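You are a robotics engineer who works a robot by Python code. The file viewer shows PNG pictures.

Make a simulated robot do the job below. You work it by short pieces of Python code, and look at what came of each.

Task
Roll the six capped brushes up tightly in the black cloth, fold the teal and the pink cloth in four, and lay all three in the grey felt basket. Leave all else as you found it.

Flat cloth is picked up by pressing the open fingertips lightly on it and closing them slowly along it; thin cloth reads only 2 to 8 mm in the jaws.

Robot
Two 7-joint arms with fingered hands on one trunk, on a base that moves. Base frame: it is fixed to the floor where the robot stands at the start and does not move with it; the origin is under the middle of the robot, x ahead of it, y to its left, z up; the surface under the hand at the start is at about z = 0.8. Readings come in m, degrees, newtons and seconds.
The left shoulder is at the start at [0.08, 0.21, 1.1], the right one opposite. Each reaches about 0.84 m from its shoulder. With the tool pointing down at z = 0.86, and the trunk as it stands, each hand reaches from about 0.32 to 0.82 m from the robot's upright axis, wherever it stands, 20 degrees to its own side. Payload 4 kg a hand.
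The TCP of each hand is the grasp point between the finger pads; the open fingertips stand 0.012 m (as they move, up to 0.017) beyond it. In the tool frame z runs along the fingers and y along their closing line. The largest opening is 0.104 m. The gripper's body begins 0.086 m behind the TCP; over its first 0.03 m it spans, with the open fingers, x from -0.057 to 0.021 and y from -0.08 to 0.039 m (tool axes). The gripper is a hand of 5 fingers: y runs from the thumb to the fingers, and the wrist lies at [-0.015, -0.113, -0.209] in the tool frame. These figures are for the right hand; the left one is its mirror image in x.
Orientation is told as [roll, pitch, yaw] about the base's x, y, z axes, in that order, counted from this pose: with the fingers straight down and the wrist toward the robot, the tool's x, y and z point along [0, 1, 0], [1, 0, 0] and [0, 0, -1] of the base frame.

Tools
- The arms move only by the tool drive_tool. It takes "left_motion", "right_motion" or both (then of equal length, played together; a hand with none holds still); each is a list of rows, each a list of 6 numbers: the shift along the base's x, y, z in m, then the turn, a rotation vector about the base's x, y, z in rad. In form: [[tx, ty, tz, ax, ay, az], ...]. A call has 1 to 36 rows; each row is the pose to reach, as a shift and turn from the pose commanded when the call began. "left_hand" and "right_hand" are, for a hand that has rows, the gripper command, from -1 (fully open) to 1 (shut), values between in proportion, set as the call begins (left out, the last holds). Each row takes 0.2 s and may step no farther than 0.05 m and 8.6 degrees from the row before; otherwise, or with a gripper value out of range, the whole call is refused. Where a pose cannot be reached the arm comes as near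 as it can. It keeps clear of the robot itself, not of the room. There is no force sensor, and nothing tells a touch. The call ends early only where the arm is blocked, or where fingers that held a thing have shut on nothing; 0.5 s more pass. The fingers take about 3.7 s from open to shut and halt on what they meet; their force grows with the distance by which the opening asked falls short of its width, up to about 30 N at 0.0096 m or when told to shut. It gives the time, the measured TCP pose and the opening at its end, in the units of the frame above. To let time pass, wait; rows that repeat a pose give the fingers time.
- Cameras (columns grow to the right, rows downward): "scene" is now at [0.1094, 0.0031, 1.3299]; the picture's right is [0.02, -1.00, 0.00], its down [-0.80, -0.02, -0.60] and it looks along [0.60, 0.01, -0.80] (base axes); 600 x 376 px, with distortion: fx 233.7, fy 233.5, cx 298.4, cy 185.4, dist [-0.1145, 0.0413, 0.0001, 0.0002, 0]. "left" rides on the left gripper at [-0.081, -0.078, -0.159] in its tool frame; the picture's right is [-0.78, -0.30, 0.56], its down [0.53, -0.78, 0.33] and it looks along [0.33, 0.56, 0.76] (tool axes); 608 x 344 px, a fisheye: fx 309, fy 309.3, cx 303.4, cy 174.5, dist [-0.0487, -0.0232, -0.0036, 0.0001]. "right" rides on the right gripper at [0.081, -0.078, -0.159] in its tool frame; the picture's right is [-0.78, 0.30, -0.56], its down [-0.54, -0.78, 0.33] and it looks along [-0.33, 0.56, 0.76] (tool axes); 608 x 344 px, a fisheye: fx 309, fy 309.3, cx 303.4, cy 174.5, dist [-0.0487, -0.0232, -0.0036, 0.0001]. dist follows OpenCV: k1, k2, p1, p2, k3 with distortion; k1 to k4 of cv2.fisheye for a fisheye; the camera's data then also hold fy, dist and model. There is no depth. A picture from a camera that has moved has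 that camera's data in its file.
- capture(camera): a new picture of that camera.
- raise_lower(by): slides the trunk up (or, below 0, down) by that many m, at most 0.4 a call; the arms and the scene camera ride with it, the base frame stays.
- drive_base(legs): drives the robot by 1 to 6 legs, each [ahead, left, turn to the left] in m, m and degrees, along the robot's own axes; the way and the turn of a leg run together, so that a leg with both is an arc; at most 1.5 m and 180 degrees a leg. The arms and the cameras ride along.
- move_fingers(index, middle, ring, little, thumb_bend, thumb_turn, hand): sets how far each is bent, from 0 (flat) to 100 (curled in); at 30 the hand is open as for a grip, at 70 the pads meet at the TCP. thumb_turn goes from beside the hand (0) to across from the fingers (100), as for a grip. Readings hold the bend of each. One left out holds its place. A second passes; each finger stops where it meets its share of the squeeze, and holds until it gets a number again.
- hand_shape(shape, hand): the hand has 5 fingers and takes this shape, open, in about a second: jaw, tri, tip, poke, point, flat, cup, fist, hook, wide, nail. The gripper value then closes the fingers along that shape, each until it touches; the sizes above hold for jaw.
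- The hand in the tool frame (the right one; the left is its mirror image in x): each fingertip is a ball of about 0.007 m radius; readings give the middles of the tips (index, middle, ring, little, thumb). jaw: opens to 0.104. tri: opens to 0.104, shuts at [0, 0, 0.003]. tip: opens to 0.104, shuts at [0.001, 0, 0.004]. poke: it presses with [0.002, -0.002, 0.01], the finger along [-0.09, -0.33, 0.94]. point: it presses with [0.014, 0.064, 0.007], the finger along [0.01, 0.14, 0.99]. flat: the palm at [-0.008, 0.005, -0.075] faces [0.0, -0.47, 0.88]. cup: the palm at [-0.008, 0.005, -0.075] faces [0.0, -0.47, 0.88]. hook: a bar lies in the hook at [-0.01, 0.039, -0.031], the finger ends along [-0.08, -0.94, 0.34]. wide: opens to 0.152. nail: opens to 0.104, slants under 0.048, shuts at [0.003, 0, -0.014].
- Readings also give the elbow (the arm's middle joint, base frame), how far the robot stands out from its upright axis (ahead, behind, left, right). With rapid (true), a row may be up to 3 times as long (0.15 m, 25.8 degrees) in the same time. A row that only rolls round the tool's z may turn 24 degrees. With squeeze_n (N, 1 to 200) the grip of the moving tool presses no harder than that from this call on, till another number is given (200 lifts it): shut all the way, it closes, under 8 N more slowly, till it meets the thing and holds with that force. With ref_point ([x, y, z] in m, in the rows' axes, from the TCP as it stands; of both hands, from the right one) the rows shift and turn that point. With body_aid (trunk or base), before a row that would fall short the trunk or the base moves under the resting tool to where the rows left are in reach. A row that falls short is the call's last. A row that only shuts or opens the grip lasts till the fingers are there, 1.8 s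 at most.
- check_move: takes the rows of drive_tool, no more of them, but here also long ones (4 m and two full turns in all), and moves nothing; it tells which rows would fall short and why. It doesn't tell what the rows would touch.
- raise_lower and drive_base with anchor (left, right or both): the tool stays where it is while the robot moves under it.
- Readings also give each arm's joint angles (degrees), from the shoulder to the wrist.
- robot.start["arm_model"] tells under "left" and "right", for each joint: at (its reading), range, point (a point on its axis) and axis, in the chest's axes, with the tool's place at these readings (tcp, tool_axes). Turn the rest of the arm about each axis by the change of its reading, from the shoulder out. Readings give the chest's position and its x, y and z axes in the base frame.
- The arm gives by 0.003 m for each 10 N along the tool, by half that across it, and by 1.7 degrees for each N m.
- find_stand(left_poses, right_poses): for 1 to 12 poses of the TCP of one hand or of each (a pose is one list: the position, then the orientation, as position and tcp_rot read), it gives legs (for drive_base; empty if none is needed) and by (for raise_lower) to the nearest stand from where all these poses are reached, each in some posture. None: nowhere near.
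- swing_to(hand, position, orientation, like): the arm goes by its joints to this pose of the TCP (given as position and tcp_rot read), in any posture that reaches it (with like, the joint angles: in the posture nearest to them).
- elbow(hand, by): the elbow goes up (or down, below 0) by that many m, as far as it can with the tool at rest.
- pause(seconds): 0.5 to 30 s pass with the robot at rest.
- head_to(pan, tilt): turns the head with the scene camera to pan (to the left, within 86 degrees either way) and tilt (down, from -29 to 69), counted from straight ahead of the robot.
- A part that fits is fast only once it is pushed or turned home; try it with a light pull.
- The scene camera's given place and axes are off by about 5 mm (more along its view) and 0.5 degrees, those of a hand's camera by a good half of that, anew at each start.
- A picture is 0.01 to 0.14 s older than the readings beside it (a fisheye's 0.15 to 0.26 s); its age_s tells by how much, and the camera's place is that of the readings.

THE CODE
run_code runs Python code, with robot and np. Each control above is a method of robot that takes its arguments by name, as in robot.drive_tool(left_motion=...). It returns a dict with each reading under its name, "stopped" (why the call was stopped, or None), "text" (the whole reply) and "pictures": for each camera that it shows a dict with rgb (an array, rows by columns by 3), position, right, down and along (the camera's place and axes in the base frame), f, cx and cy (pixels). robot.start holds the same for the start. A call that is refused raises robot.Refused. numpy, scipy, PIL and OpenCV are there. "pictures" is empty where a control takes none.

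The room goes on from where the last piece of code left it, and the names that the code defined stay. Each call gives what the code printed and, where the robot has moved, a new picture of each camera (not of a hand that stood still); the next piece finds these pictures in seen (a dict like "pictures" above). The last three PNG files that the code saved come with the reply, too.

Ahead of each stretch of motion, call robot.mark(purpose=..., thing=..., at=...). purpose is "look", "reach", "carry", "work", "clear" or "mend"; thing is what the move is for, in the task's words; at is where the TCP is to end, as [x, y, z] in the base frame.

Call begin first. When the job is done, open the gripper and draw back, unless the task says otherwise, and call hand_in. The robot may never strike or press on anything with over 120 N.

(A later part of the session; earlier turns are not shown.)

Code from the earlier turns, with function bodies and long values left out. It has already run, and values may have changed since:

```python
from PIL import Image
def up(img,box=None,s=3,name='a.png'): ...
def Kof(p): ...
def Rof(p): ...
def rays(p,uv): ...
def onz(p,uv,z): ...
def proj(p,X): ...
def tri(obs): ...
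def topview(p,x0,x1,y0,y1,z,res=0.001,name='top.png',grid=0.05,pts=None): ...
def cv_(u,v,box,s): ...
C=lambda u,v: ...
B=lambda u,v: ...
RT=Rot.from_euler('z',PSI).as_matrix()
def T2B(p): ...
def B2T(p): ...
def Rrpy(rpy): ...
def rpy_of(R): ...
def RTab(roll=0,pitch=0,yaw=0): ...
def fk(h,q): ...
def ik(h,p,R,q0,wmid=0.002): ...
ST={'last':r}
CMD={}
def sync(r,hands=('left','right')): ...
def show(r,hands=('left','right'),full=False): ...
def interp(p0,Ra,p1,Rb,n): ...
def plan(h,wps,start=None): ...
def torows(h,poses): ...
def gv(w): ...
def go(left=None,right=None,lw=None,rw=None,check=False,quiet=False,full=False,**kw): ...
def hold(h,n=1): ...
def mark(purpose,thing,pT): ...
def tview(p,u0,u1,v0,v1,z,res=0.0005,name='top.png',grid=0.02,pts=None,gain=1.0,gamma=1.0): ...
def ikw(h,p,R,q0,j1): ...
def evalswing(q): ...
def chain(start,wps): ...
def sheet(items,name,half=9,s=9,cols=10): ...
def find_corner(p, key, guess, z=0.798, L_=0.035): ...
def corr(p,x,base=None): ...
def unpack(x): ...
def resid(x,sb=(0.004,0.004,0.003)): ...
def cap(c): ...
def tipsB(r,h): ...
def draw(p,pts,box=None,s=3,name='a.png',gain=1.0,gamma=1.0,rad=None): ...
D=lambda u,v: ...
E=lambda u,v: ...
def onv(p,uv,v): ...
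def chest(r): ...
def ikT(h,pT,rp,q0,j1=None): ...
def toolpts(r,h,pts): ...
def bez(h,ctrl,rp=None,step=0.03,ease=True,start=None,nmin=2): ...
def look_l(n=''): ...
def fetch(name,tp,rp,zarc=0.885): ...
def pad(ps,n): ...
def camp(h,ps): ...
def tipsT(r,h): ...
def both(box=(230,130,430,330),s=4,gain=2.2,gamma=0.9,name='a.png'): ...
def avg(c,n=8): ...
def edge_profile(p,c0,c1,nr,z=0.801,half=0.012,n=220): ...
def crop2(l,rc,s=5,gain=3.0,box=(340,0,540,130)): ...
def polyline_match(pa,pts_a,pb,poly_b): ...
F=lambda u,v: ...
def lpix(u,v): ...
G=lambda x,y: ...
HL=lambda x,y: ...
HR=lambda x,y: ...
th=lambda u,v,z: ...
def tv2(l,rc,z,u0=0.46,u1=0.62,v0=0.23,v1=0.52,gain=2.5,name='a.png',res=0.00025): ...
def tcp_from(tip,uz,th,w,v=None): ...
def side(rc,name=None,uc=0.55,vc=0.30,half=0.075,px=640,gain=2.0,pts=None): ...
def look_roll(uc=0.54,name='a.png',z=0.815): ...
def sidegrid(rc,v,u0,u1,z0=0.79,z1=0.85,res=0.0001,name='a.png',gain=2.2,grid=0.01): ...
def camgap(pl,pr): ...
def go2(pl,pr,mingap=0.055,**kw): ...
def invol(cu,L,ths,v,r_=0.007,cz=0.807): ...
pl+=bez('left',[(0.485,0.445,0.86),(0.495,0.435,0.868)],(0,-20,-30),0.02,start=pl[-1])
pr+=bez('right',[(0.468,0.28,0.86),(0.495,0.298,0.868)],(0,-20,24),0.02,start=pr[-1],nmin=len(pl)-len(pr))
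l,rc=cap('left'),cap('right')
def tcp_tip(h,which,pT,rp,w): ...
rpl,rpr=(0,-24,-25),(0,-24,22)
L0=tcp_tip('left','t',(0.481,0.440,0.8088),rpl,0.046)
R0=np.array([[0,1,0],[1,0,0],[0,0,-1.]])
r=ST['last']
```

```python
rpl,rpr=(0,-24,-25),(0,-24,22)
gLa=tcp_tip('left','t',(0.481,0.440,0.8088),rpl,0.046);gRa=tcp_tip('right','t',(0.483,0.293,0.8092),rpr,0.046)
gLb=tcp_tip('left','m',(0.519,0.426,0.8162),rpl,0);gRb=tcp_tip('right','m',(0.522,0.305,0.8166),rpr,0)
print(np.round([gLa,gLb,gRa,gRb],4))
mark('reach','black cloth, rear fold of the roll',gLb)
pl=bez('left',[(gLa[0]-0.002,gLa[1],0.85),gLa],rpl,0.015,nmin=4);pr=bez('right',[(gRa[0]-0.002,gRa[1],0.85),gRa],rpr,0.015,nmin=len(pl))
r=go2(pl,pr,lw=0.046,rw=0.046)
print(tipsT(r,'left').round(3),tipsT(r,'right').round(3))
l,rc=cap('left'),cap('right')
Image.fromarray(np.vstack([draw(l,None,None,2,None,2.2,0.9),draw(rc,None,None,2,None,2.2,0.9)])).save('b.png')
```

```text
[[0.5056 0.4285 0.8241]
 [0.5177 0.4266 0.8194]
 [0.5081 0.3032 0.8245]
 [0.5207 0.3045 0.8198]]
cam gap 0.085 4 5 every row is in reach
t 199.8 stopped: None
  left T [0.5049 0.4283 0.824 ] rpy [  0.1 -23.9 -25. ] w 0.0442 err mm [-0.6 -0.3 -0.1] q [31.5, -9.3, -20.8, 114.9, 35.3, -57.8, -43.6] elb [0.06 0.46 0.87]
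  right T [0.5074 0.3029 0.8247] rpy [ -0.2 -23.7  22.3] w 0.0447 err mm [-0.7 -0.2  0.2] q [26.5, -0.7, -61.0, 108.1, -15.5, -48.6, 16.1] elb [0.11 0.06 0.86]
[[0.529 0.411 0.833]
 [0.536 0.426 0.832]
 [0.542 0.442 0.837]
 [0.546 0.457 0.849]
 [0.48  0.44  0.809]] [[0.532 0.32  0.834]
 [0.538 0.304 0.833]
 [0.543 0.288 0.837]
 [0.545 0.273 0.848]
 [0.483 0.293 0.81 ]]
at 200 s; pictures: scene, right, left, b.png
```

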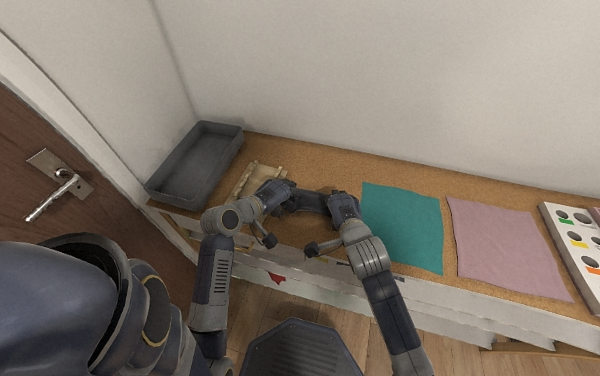

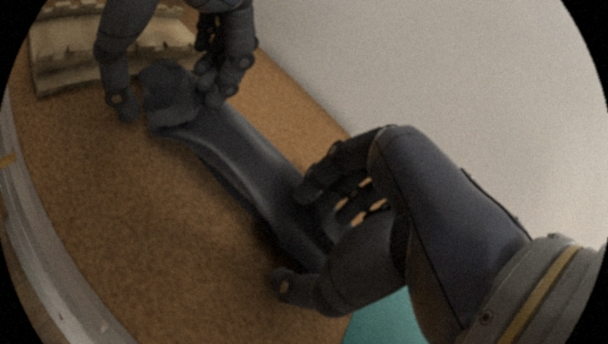

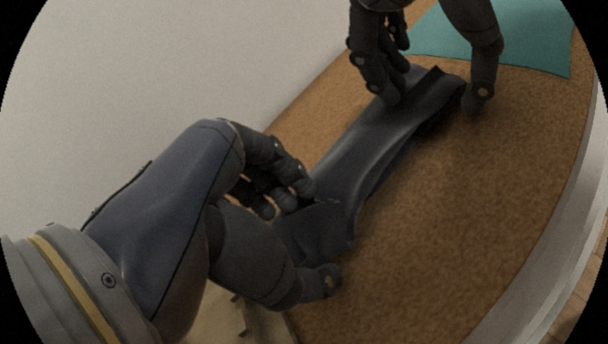

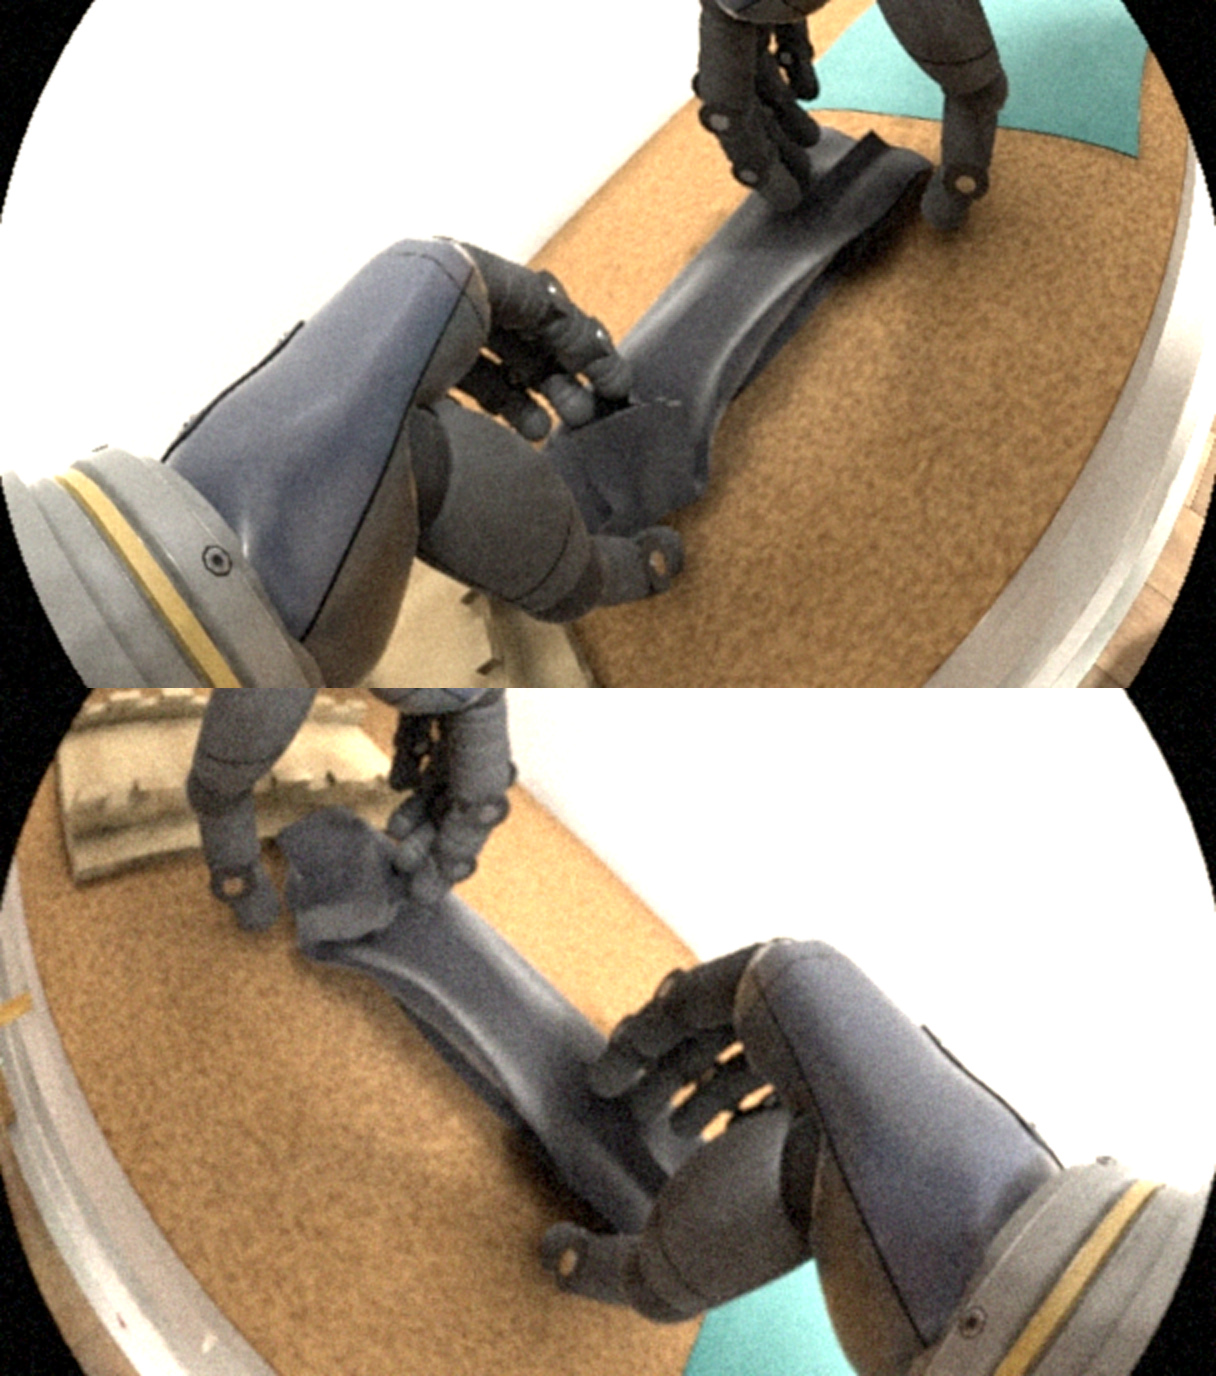

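```python
pl=plan('left',[(gLb,None,0.01,7)]);pr=plan('right',[(gRb,None,0.01,7)])
pl+=[pl[-1]]*2;pr+=[pr[-1]]*2
r=go2(pl,pr,lw=0.0,rw=0.0,squeeze_n=14,full=True)
print(tipsT(r,'left').round(3),tipsT(r,'right').round(3))
l,rc=cap('left'),cap('right')
Image.fromarray(np.vstack([draw(l,None,None,2,None,2.2,0.9),draw(rc,None,None,2,None,2.2,0.9)])).save('b.png')
```

```text
cam gap 0.082 9 9 every row is in reach
t 202.1 stopped: None
  left T [0.5172 0.4268 0.8208] rpy [  0.2 -24.  -25.1] w 0.0 err mm [-0.5  0.2  1.4] q [30.9, -6.9, -21.6, 112.3, 34.9, -56.5, -42.2] elb [0.07 0.47 0.86]
    tips [[-0.0084, 0.0022, 0.0036], [0.0112, 0.0038, 0.0048], [0.0266, 0.0003, -0.0003], [0.0431, 0.0021, -0.0126], [-0.0015, -0.0071, 0.0035]] [70.0, 70.0, 72.0, 72.0, 70.0, 100.0]
  right T [0.5204 0.3049 0.8224] rpy [ -0.3 -24.1  22.4] w 0.0 err mm [-0.3  0.4  2.6] q [25.5, 3.3, -61.3, 105.5, -14.7, -48.2, 19.1] elb [0.13 0.05 0.86]
    tips [[0.0076, 0.0043, 0.0054], [-0.0115, 0.0043, 0.0042], [-0.028, 0.0004, 0.0018], [-0.0419, 0.0024, -0.0118], [0.0007, -0.01, 0.0042]] [68.0, 70.0, 71.0, 72.0, 70.0, 100.0]
[[0.517 0.418 0.818]
 [0.527 0.435 0.818]
 [0.529 0.451 0.821]
 [0.533 0.467 0.833]
 [0.512 0.428 0.815]] [[0.523 0.314 0.819]
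 [0.53  0.296 0.82 ]
 [0.532 0.279 0.821]
 [0.534 0.265 0.834]
 [0.513 0.303 0.814]]
at 202 s; pictures: scene, right, left, b.png
```

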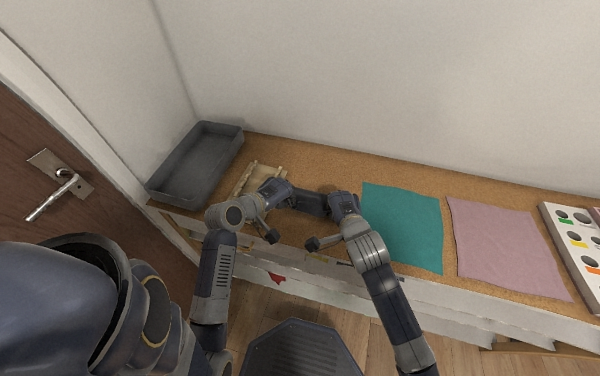

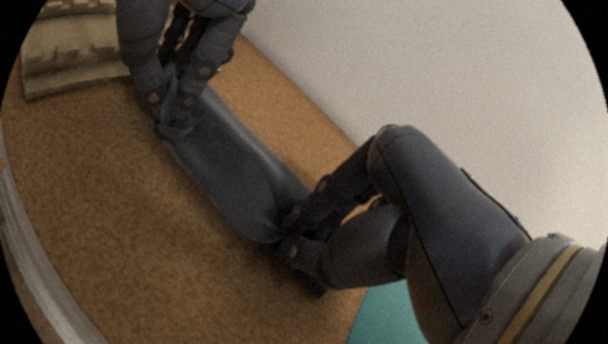

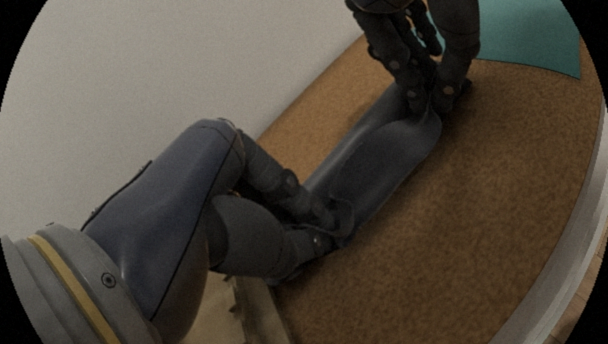

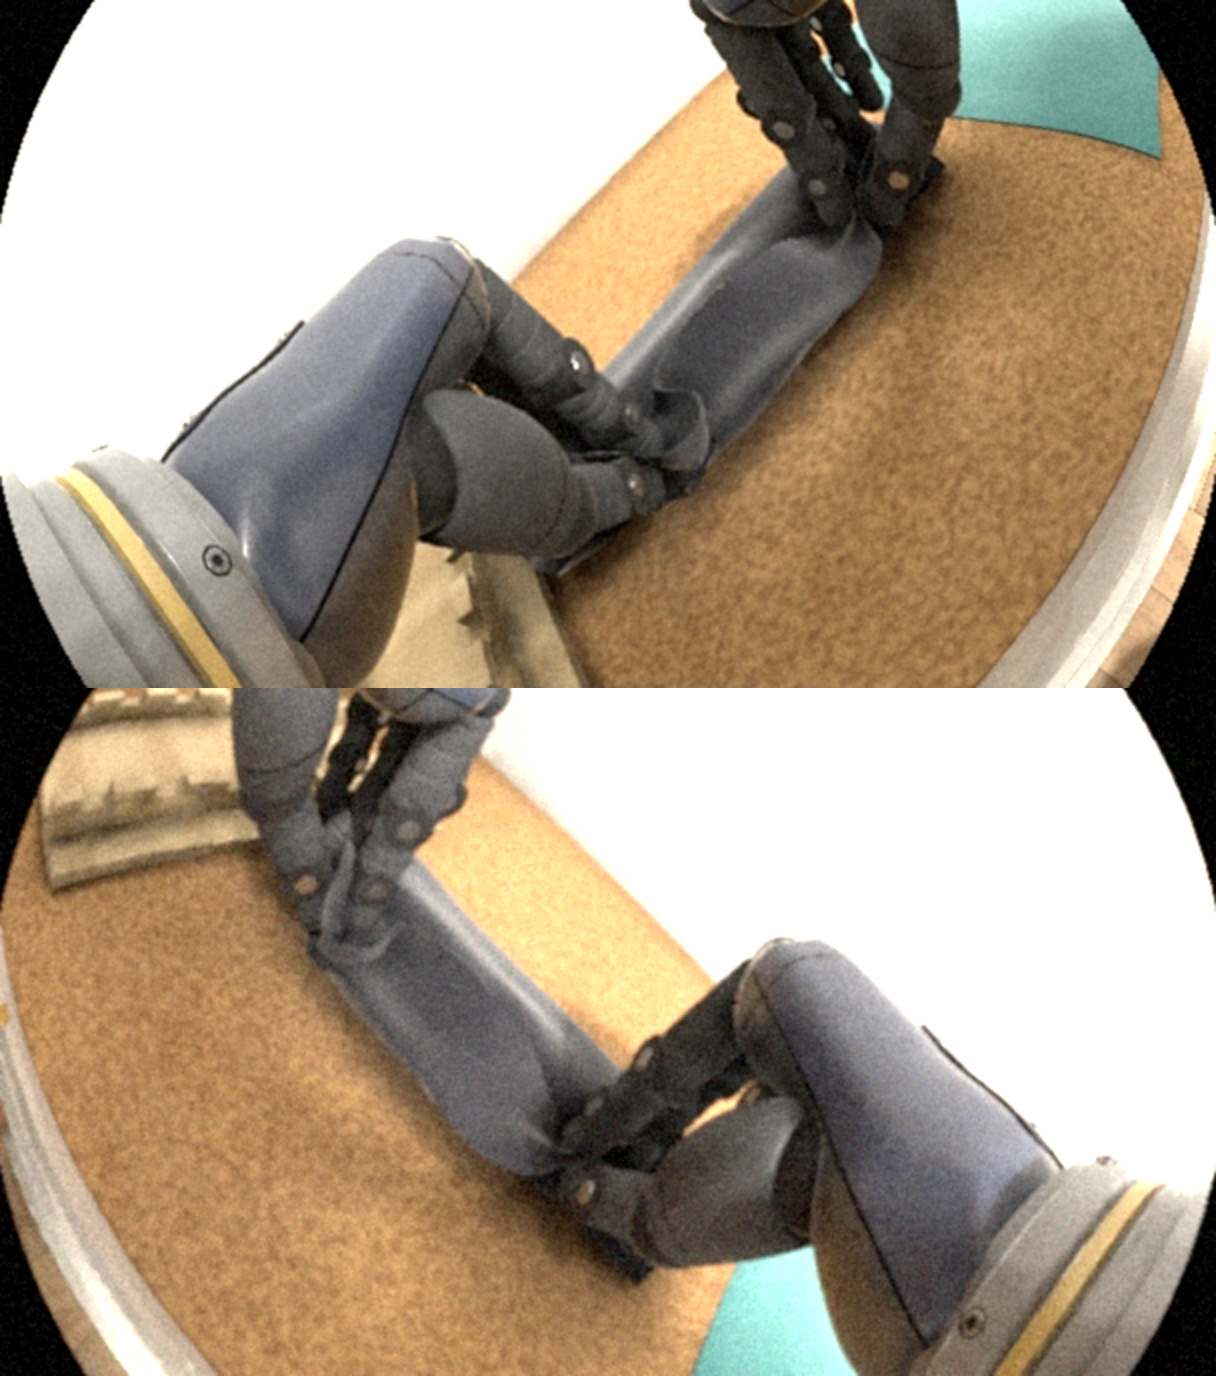

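```python
mark('work','black cloth roll, turned forward',(0.53,0.428,0.842))
pl=plan('left',[((0.526,0.429,0.842),(0,-19,-26),0.008)]);pr=plan('right',[((0.529,0.303,0.842),(0,-19,24),0.008)])
r=go2(pl,pr,full=False)
l,rc=cap('left'),cap('right')
Image.fromarray(np.vstack([draw(l,None,(180,0,520,344),3,None,2.6,0.9)[:900],draw(rc,None,(88,0,428,344),3,None,2.6,0.9)[100:1000]])).save('b.png')
```

```text
cam gap 0.083 4 3 every row is in reach
t 203.7 stopped: None
  left T [0.5262 0.4292 0.8419] rpy [  0.1 -18.9 -25.8] w 0.0 err mm [ 0.2  0.2 -0.1] q [29.4, 1.4, -23.5, 113.5, 29.2, -66.1, -31.7] elb [0.11 0.49 0.86]
  right T [0.5287 0.3031 0.8421] rpy [  0.1 -18.9  24. ] w 0.0 err mm [-0.3  0.1  0.1] q [23.9, 15.8, -63.4, 106.5, -4.7, -60.5, 22.5] elb [0.19 0.02 0.87]
at 204 s; pictures: scene, right, left, b.png
```

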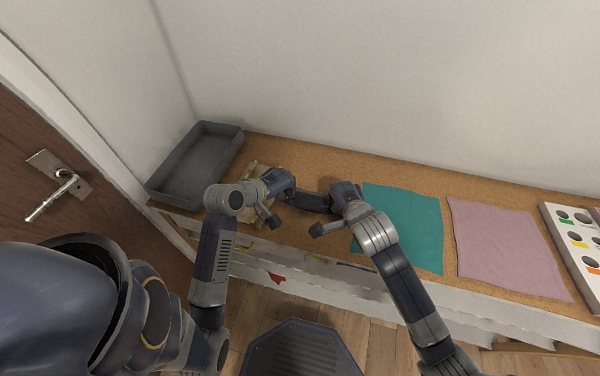

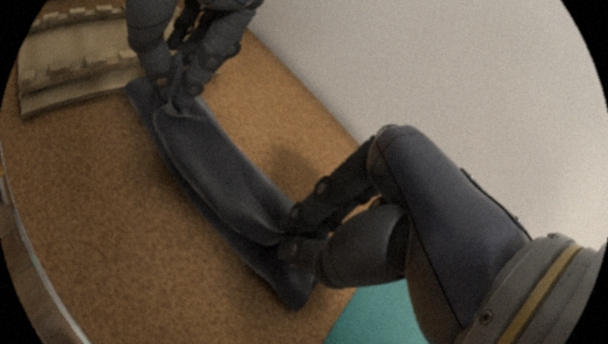

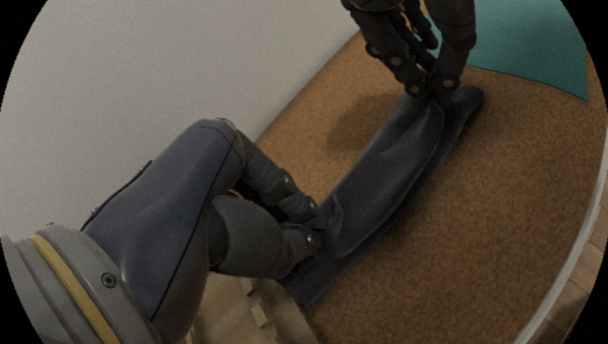

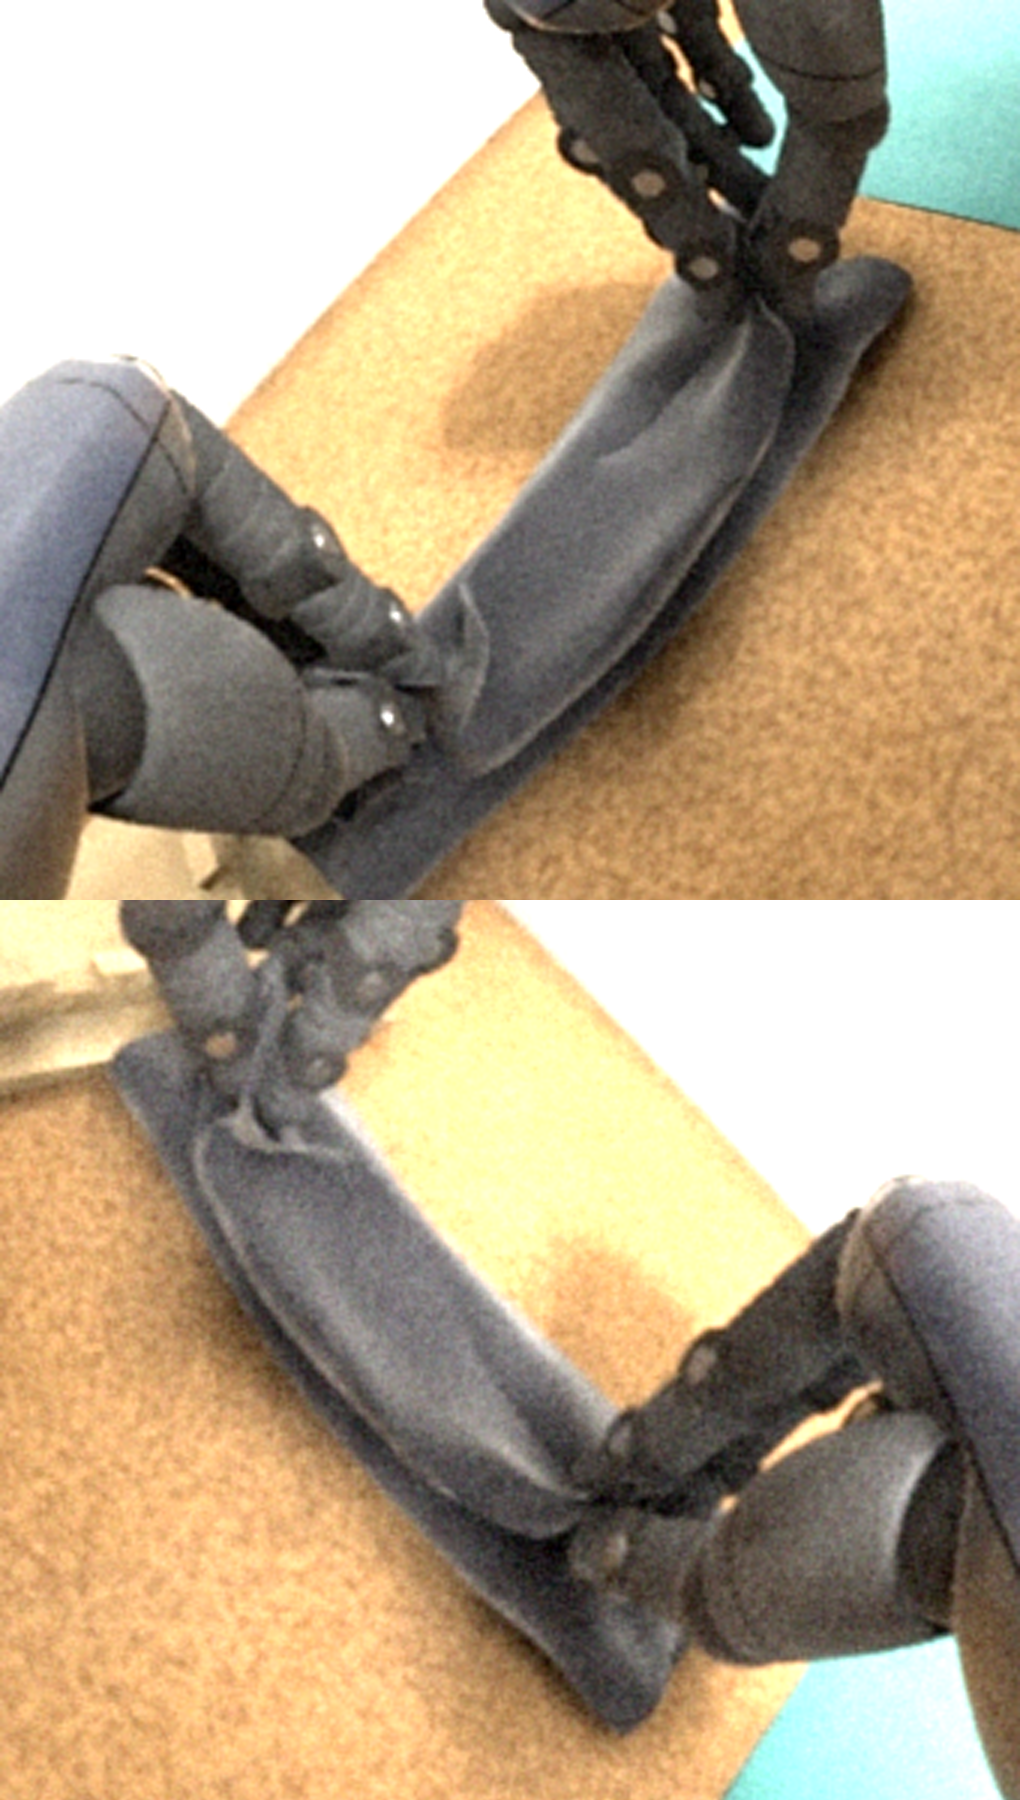

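```python
s=cap('scene')
tview(l,0.46,0.60,0.23,0.49,0.81,0.00025,'a.png',0.01,gain=3.0)
tview(rc,0.46,0.60,0.23,0.49,0.81,0.00025,'b.png',0.01,gain=3.0)
tview(s,0.46,0.60,0.23,0.49,0.81,0.00025,'c.png',0.01,gain=2.0)
print(B2T(l['position']),B2T(rc['position']))
```

```text
[0.3808 0.4107 0.9647] [0.3827 0.3286 0.9632]
at 204 s; pictures: a.png, b.png, c.png
```

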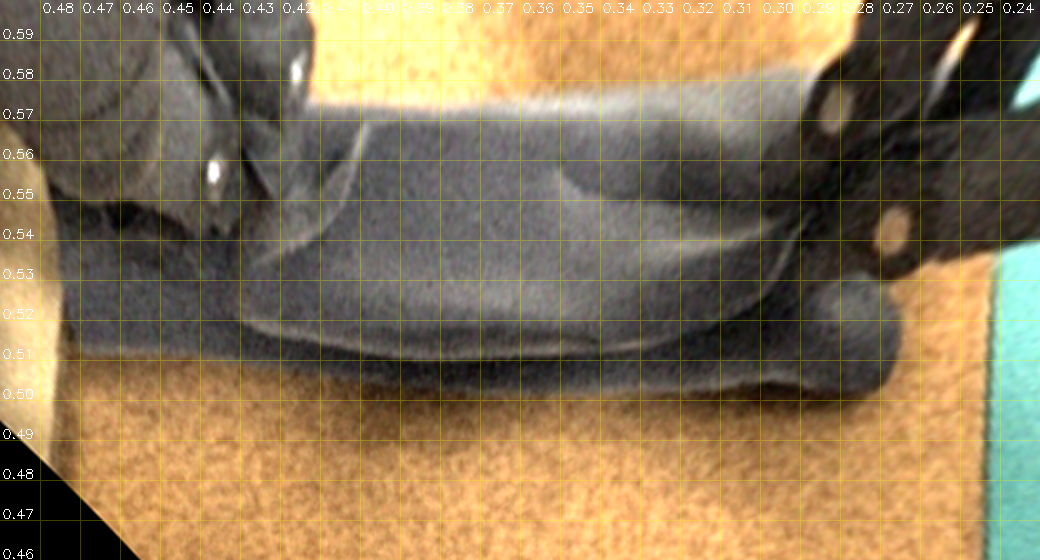

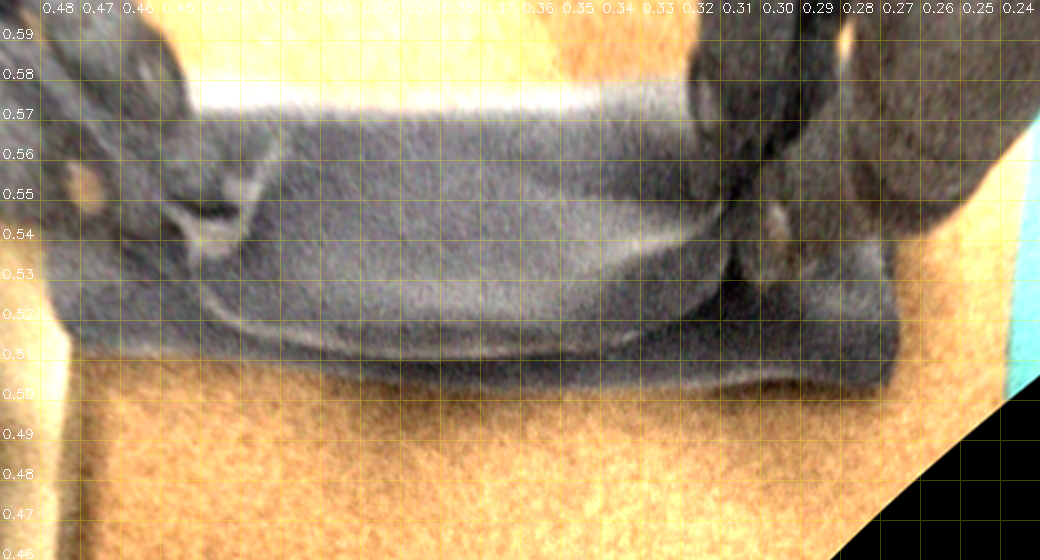

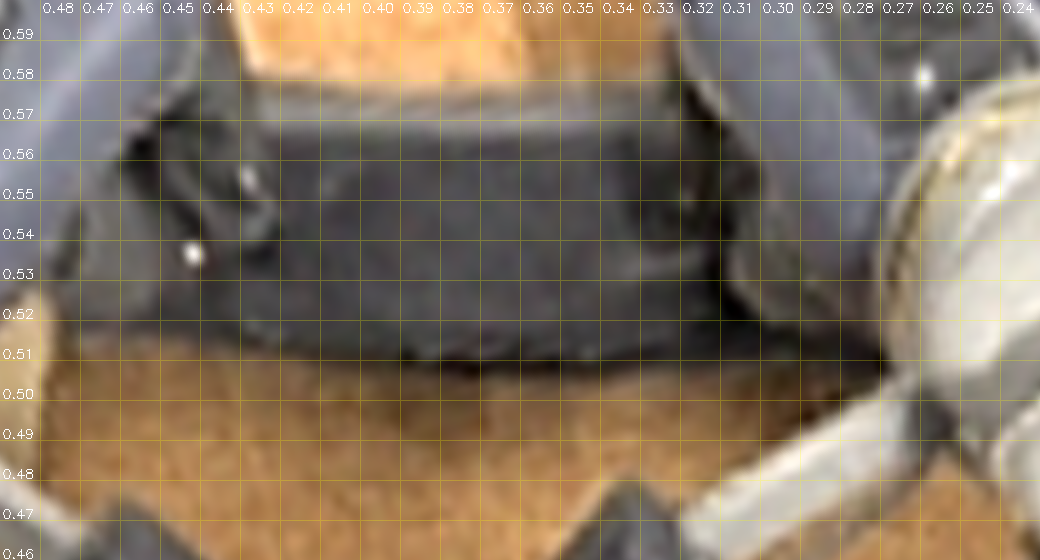

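```python
mark('mend','black cloth, tail laid back',(0.512,0.43,0.83))
pl=plan('left',[((0.510,0.431,0.831),None,0.008)]);pr=plan('right',[((0.511,0.301,0.831),None,0.008)])
r=go2(pl,pr,quiet=True)
mark('reach','black cloth roll',(0.543,0.366,0.8125))
pl=hold('left',2)+plan('left',[((0.503,0.434,0.834),None,0.01)])
pr=hold('right',2)+plan('right',[((0.504,0.298,0.834),None,0.01)])
pr+=bez('right',[(0.495,0.29,0.88),(0.53,0.20,0.89),(0.565,0.15,0.875)],(0,-42,68),0.03,start=pr[-1])
pl+=bez('left',[(0.495,0.434,0.875),(0.53,0.42,0.885),(0.543,0.366,0.875),(0.543,0.366,0.845)],(0,0,-2),0.018,start=pl[-1],nmin=len(pr)-3)
r=go2(pl,pr,lw=0.086,rw=0.03)
l,rc=cap('left'),cap('right');s=cap('scene')
tview(l,0.46,0.62,0.23,0.49,0.812,0.00025,'a.png',0.01,gain=3.0)
side(rc,'b.png',0.543,0.29,0.065,1000,2.6)
print(B2T(l['position']),B2T(rc['position']))
```

```text
cam gap 0.087 3 3 every row is in reach
cam gap 0.089 12 11 every row is in reach
t 208.9 stopped: None
  left T [0.5425 0.3661 0.8443] rpy [-0.1 -0.3 -1.9] w 0.0867 err mm [-0.5  0.1 -0.7] q [10.0, 22.9, -36.0, 104.4, -1.9, -88.7, 25.0] elb [0.22 0.52 0.88]
  right T [0.5646 0.1503 0.8747] rpy [  0.  -41.9  67.8] w 0.0306 err mm [-0.4  0.3 -0.3] q [50.6, 28.1, -44.6, 79.0, 95.7, -76.0, -77.5] elb [ 0.2  -0.04  0.89]
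[0.4625 0.2891 1.0002] [0.4275 0.0318 0.9373]
at 209 s; pictures: scene, right, left, a.png, b.png
```

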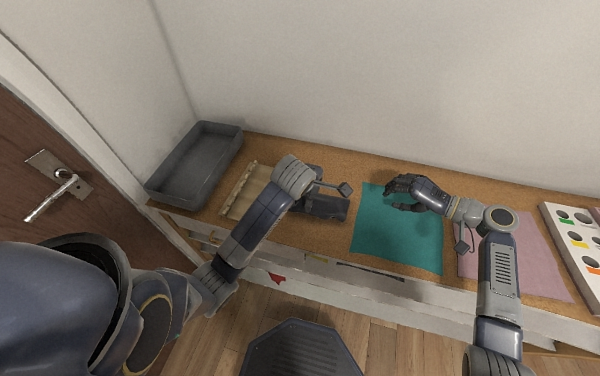

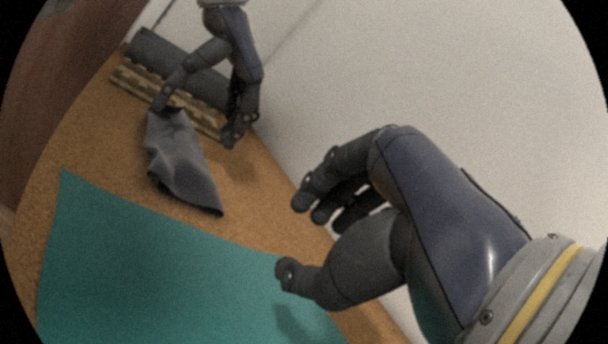

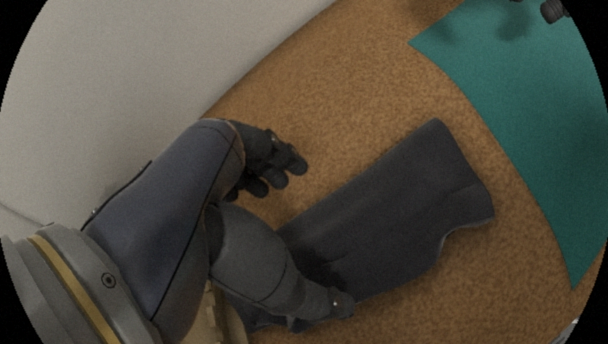

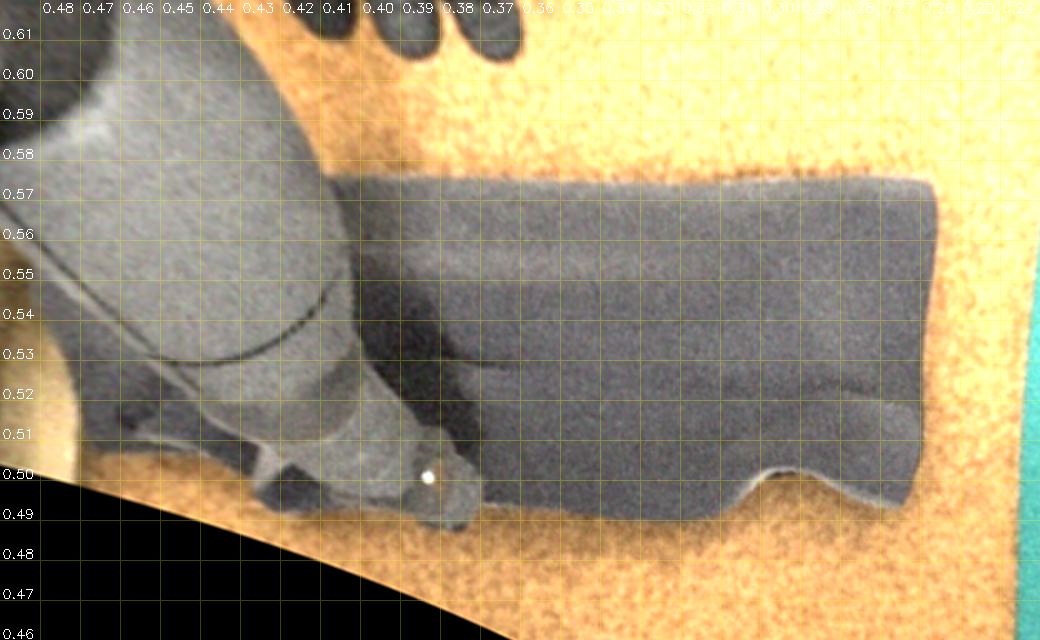

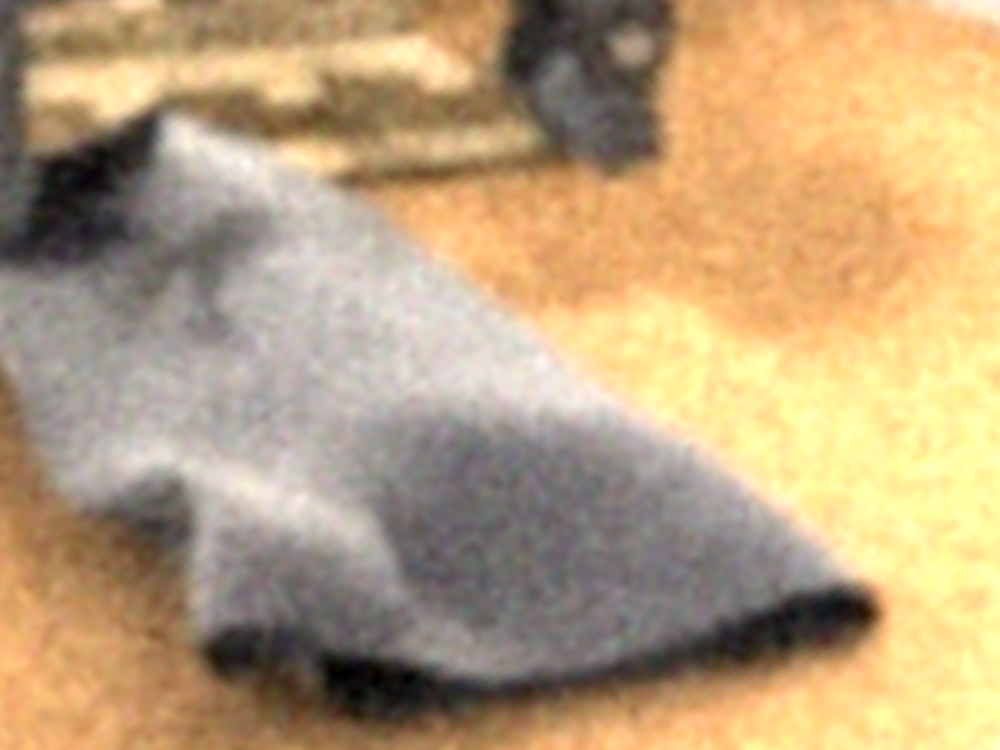

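```python
pl=plan('left',[((0.538,0.366,0.8122),None,0.011)])
r=go(left=pl,lw=0.088,quiet=True)
print(tipsT(r,'left').round(4))
r=go(left=hold('left',1),lw=0.0,squeeze_n=12,full=True)
print(tipsT(r,'left').round(4))
l,rc=cap('left'),cap('right')
tview(l,0.46,0.62,0.23,0.49,0.812,0.00025,'a.png',0.01,gain=3.0)
side(rc,'b.png',0.543,0.31,0.075,1000,2.2)
```

```text
[[0.5888 0.3583 0.8079]
 [0.5884 0.3767 0.8073]
 [0.5896 0.3927 0.8116]
 [0.5892 0.4075 0.8267]
 [0.4854 0.3679 0.8077]]
t 213.7 stopped: None
  left T [0.5382 0.3661 0.8136] rpy [ 0.  -0.1 -2.1] w 0.0508 err mm [0.2 0.1 1.4] q [10.9, 18.3, -36.5, 102.6, -4.1, -83.2, 24.3] elb [0.2  0.52 0.87]
    tips [[-0.0059, 0.0217, 0.0032], [0.0115, 0.0212, 0.0059], [0.0269, 0.0172, 0.0006], [0.0426, 0.04, -0.0121], [-0.0013, -0.0467, 0.0029]] [58.0, 59.0, 63.0, 46.0, 43.0, 99.0]
[[0.5596 0.3594 0.8104]
 [0.5598 0.3768 0.8077]
 [0.5563 0.3924 0.813 ]
 [0.5797 0.4072 0.8258]
 [0.4915 0.3665 0.8106]]
at 214 s; pictures: scene, left, a.png, b.png
```

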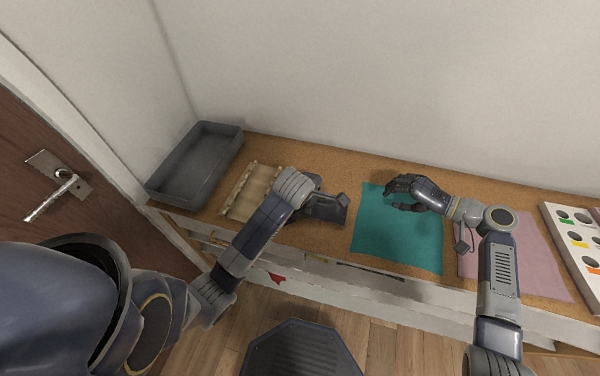

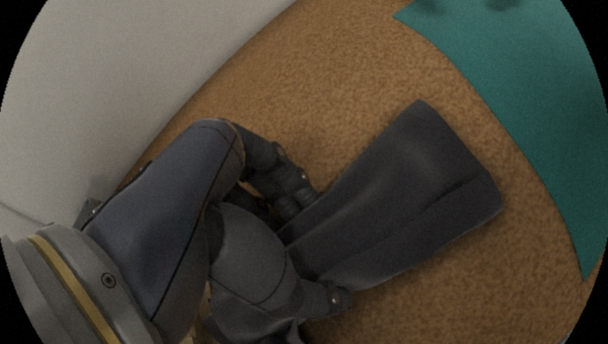

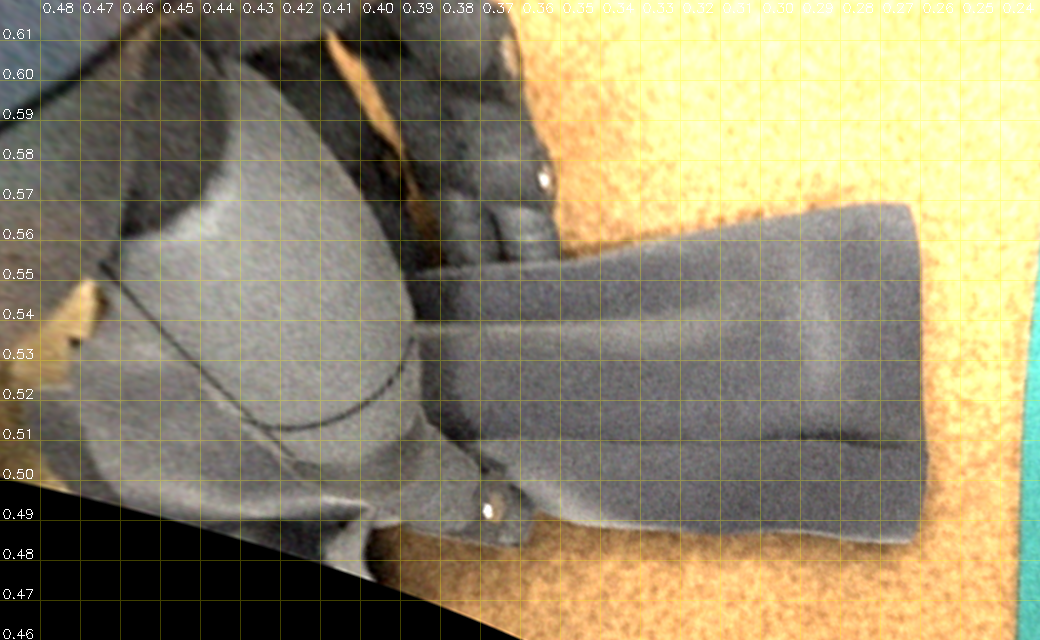

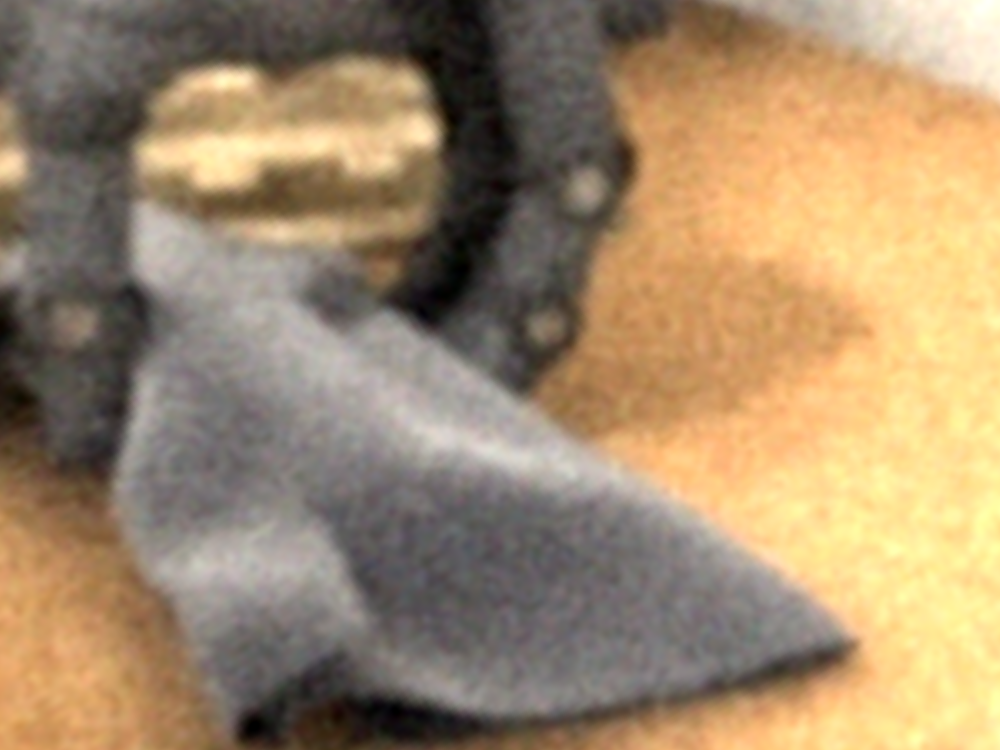

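```python
def tcp_pt(o,pT,rp): return tuple(np.array(pT)-RT.T@(RTab(*rp)@np.array(o)))
def path_pt(h,o,wps,n):
    """tool point o follows waypoints (posT,rpy), smooth interpolation in n rows; first waypoint is the present pose"""
    p0_,Ra=CMD[h];P_=[B2T(p0_+Ra@np.array(o))]+[np.array(w[0],float) for w in wps];E_=[rpy_of(RT.T@Ra)]+[np.array(w[1],float) for w in wps]
    from scipy.interpolate import PchipInterpolator as PI
    ts=np.r_[0,[w[2] for w in wps]];fp,fe=PI(ts,np.array(P_)),PI(ts,np.array(E_));out=[]
    for i in range(1,n+1):
        s_=i/n;s_=0.6*s_+0.4*(3*s_*s_-2*s_**3);t_=s_*ts[-1]
        out.append((T2B(tcp_pt(o,fp(t_),fe(t_))),RTab(*fe(t_))))
    return out
oF=(0.005,0.0215,0.0045)
pl=path_pt('left',oF,[((0.557,0.370,0.818),(0,6,-2),0.2),((0.515,0.363,0.819),(0,45,-2),1.0)],9)
pe,Re=pl[-1];tgt=B2T(pe+Re@np.array([0,-0.026,0.003]));print('left end',B2T(pe),'pinch target',tgt)
rpr=(0,-40,4)
pre=tcp_pt((0,0,0.0035+0.045),(tgt[0],0.327,tgt[2]),rpr);print(pre)
pr=bez('right',[(0.52,0.2,0.89),(0.46,0.29,0.89),pre],rpr,0.035,nmin=11)
mark('work','black cloth roll, turned forward',B2T(pe))
r=go2(pl,pr,rw=0.05,full=True)
print(tipsT(r,'left').round(4))
l,rc=cap('left'),cap('right')
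Image.fromarray(np.vstack([draw(l,None,None,2,None,2.2,0.9),draw(rc,None,None,2,None,2.2,0.9)])).save('b.png')
```

```text
left end [0.5028 0.3584 0.8374] pinch target [0.4823 0.3591 0.8536]
(np.float64(0.45121914724608575), np.float64(0.32482532804461983), np.float64(0.8908013877694112))
cam gap 0.210 9 11 every row is in reach
t 219.5 stopped: None
  left T [0.5025 0.3588 0.8375] rpy [ 0.2 44.7 -2. ] w 0.0036 err mm [-0.3  0.3  0.1] q [7.2, 49.7, -41.0, 70.1, 36.1, -115.3, 32.4] elb [0.34 0.53 0.96]
    tips [[-0.0071, -0.0008, 0.0024], [0.0106, -0.0008, 0.0028], [0.0271, 0.0094, -0.0007], [0.0425, 0.0245, -0.0124], [-0.0016, -0.0182, 0.0017]] [72.0, 72.0, 69.0, 58.0, 60.0, 100.0]
  right T [0.4511 0.3248 0.8911] rpy [  0.2 -40.    3.8] w 0.049 err mm [-0.1  0.   0.3] q [29.0, -23.5, -77.3, 111.1, -79.1, -46.1, 55.2] elb [0.01 0.11 0.89]
    tips [[0.0058, 0.0316, 0.005], [-0.0112, 0.0322, 0.0044], [-0.0267, 0.0322, 0.0008], [-0.0428, 0.0334, -0.0122], [0.0006, -0.033, 0.0025]] [51.0, 51.0, 51.0, 51.0, 51.0, 100.0]
[[0.5    0.3518 0.8363]
 [0.5004 0.3695 0.8361]
 [0.5107 0.3856 0.8315]
 [0.5302 0.4003 0.8292]
 [0.4883 0.3577 0.8491]]
at 220 s; pictures: scene, right, left, b.png
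```

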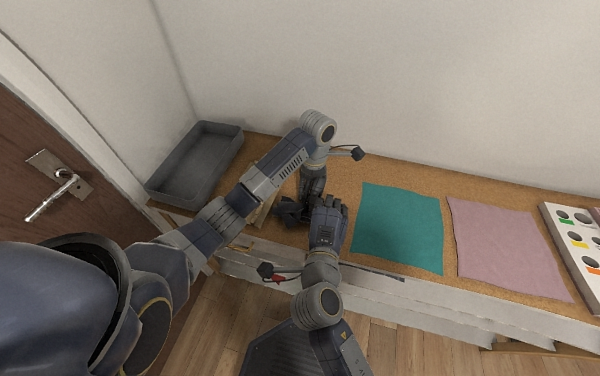

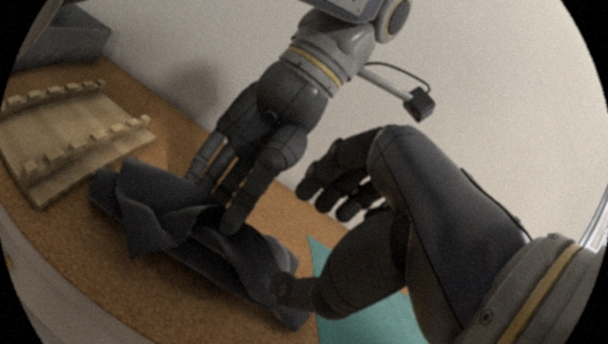

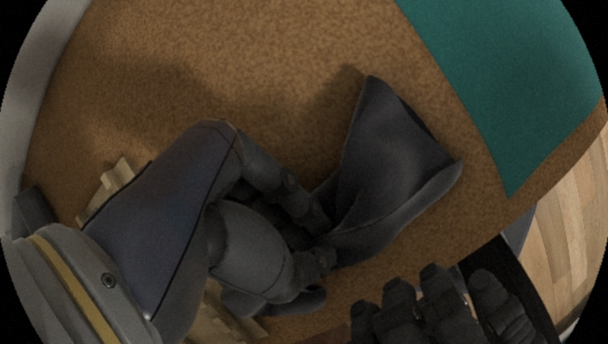

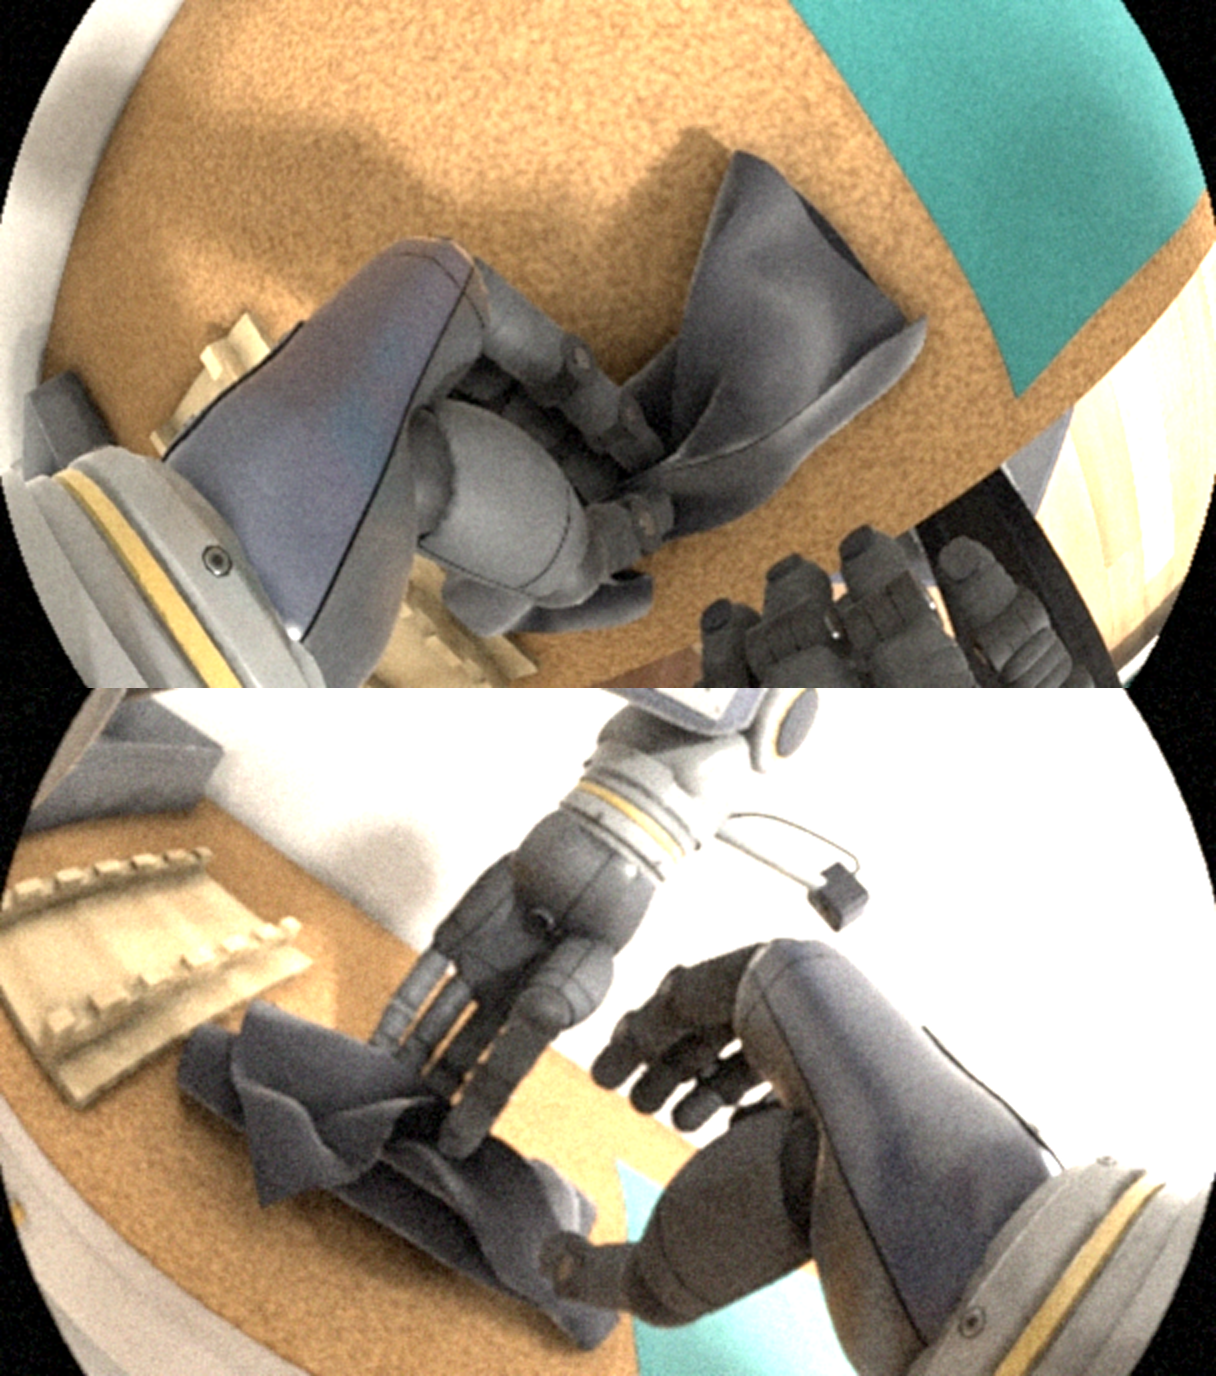

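```python
s=cap('scene')
draw(rc,tipsB(ST['last'],'left'),(70,130,330,340),6,'a.png',3.0,0.9)
draw(l,None,(270,60,480,330),5,'b.png',3.0,0.9)
draw(s,None,(260,170,370,250),10,'c.png',2.0,0.9)
print(B2T(l['position']),B2T(rc['position']))
```

```text
[0.5549 0.2765 1.0026] [0.2875 0.3972 0.9592]
at 220 s; pictures: a.png, b.png, c.png
```

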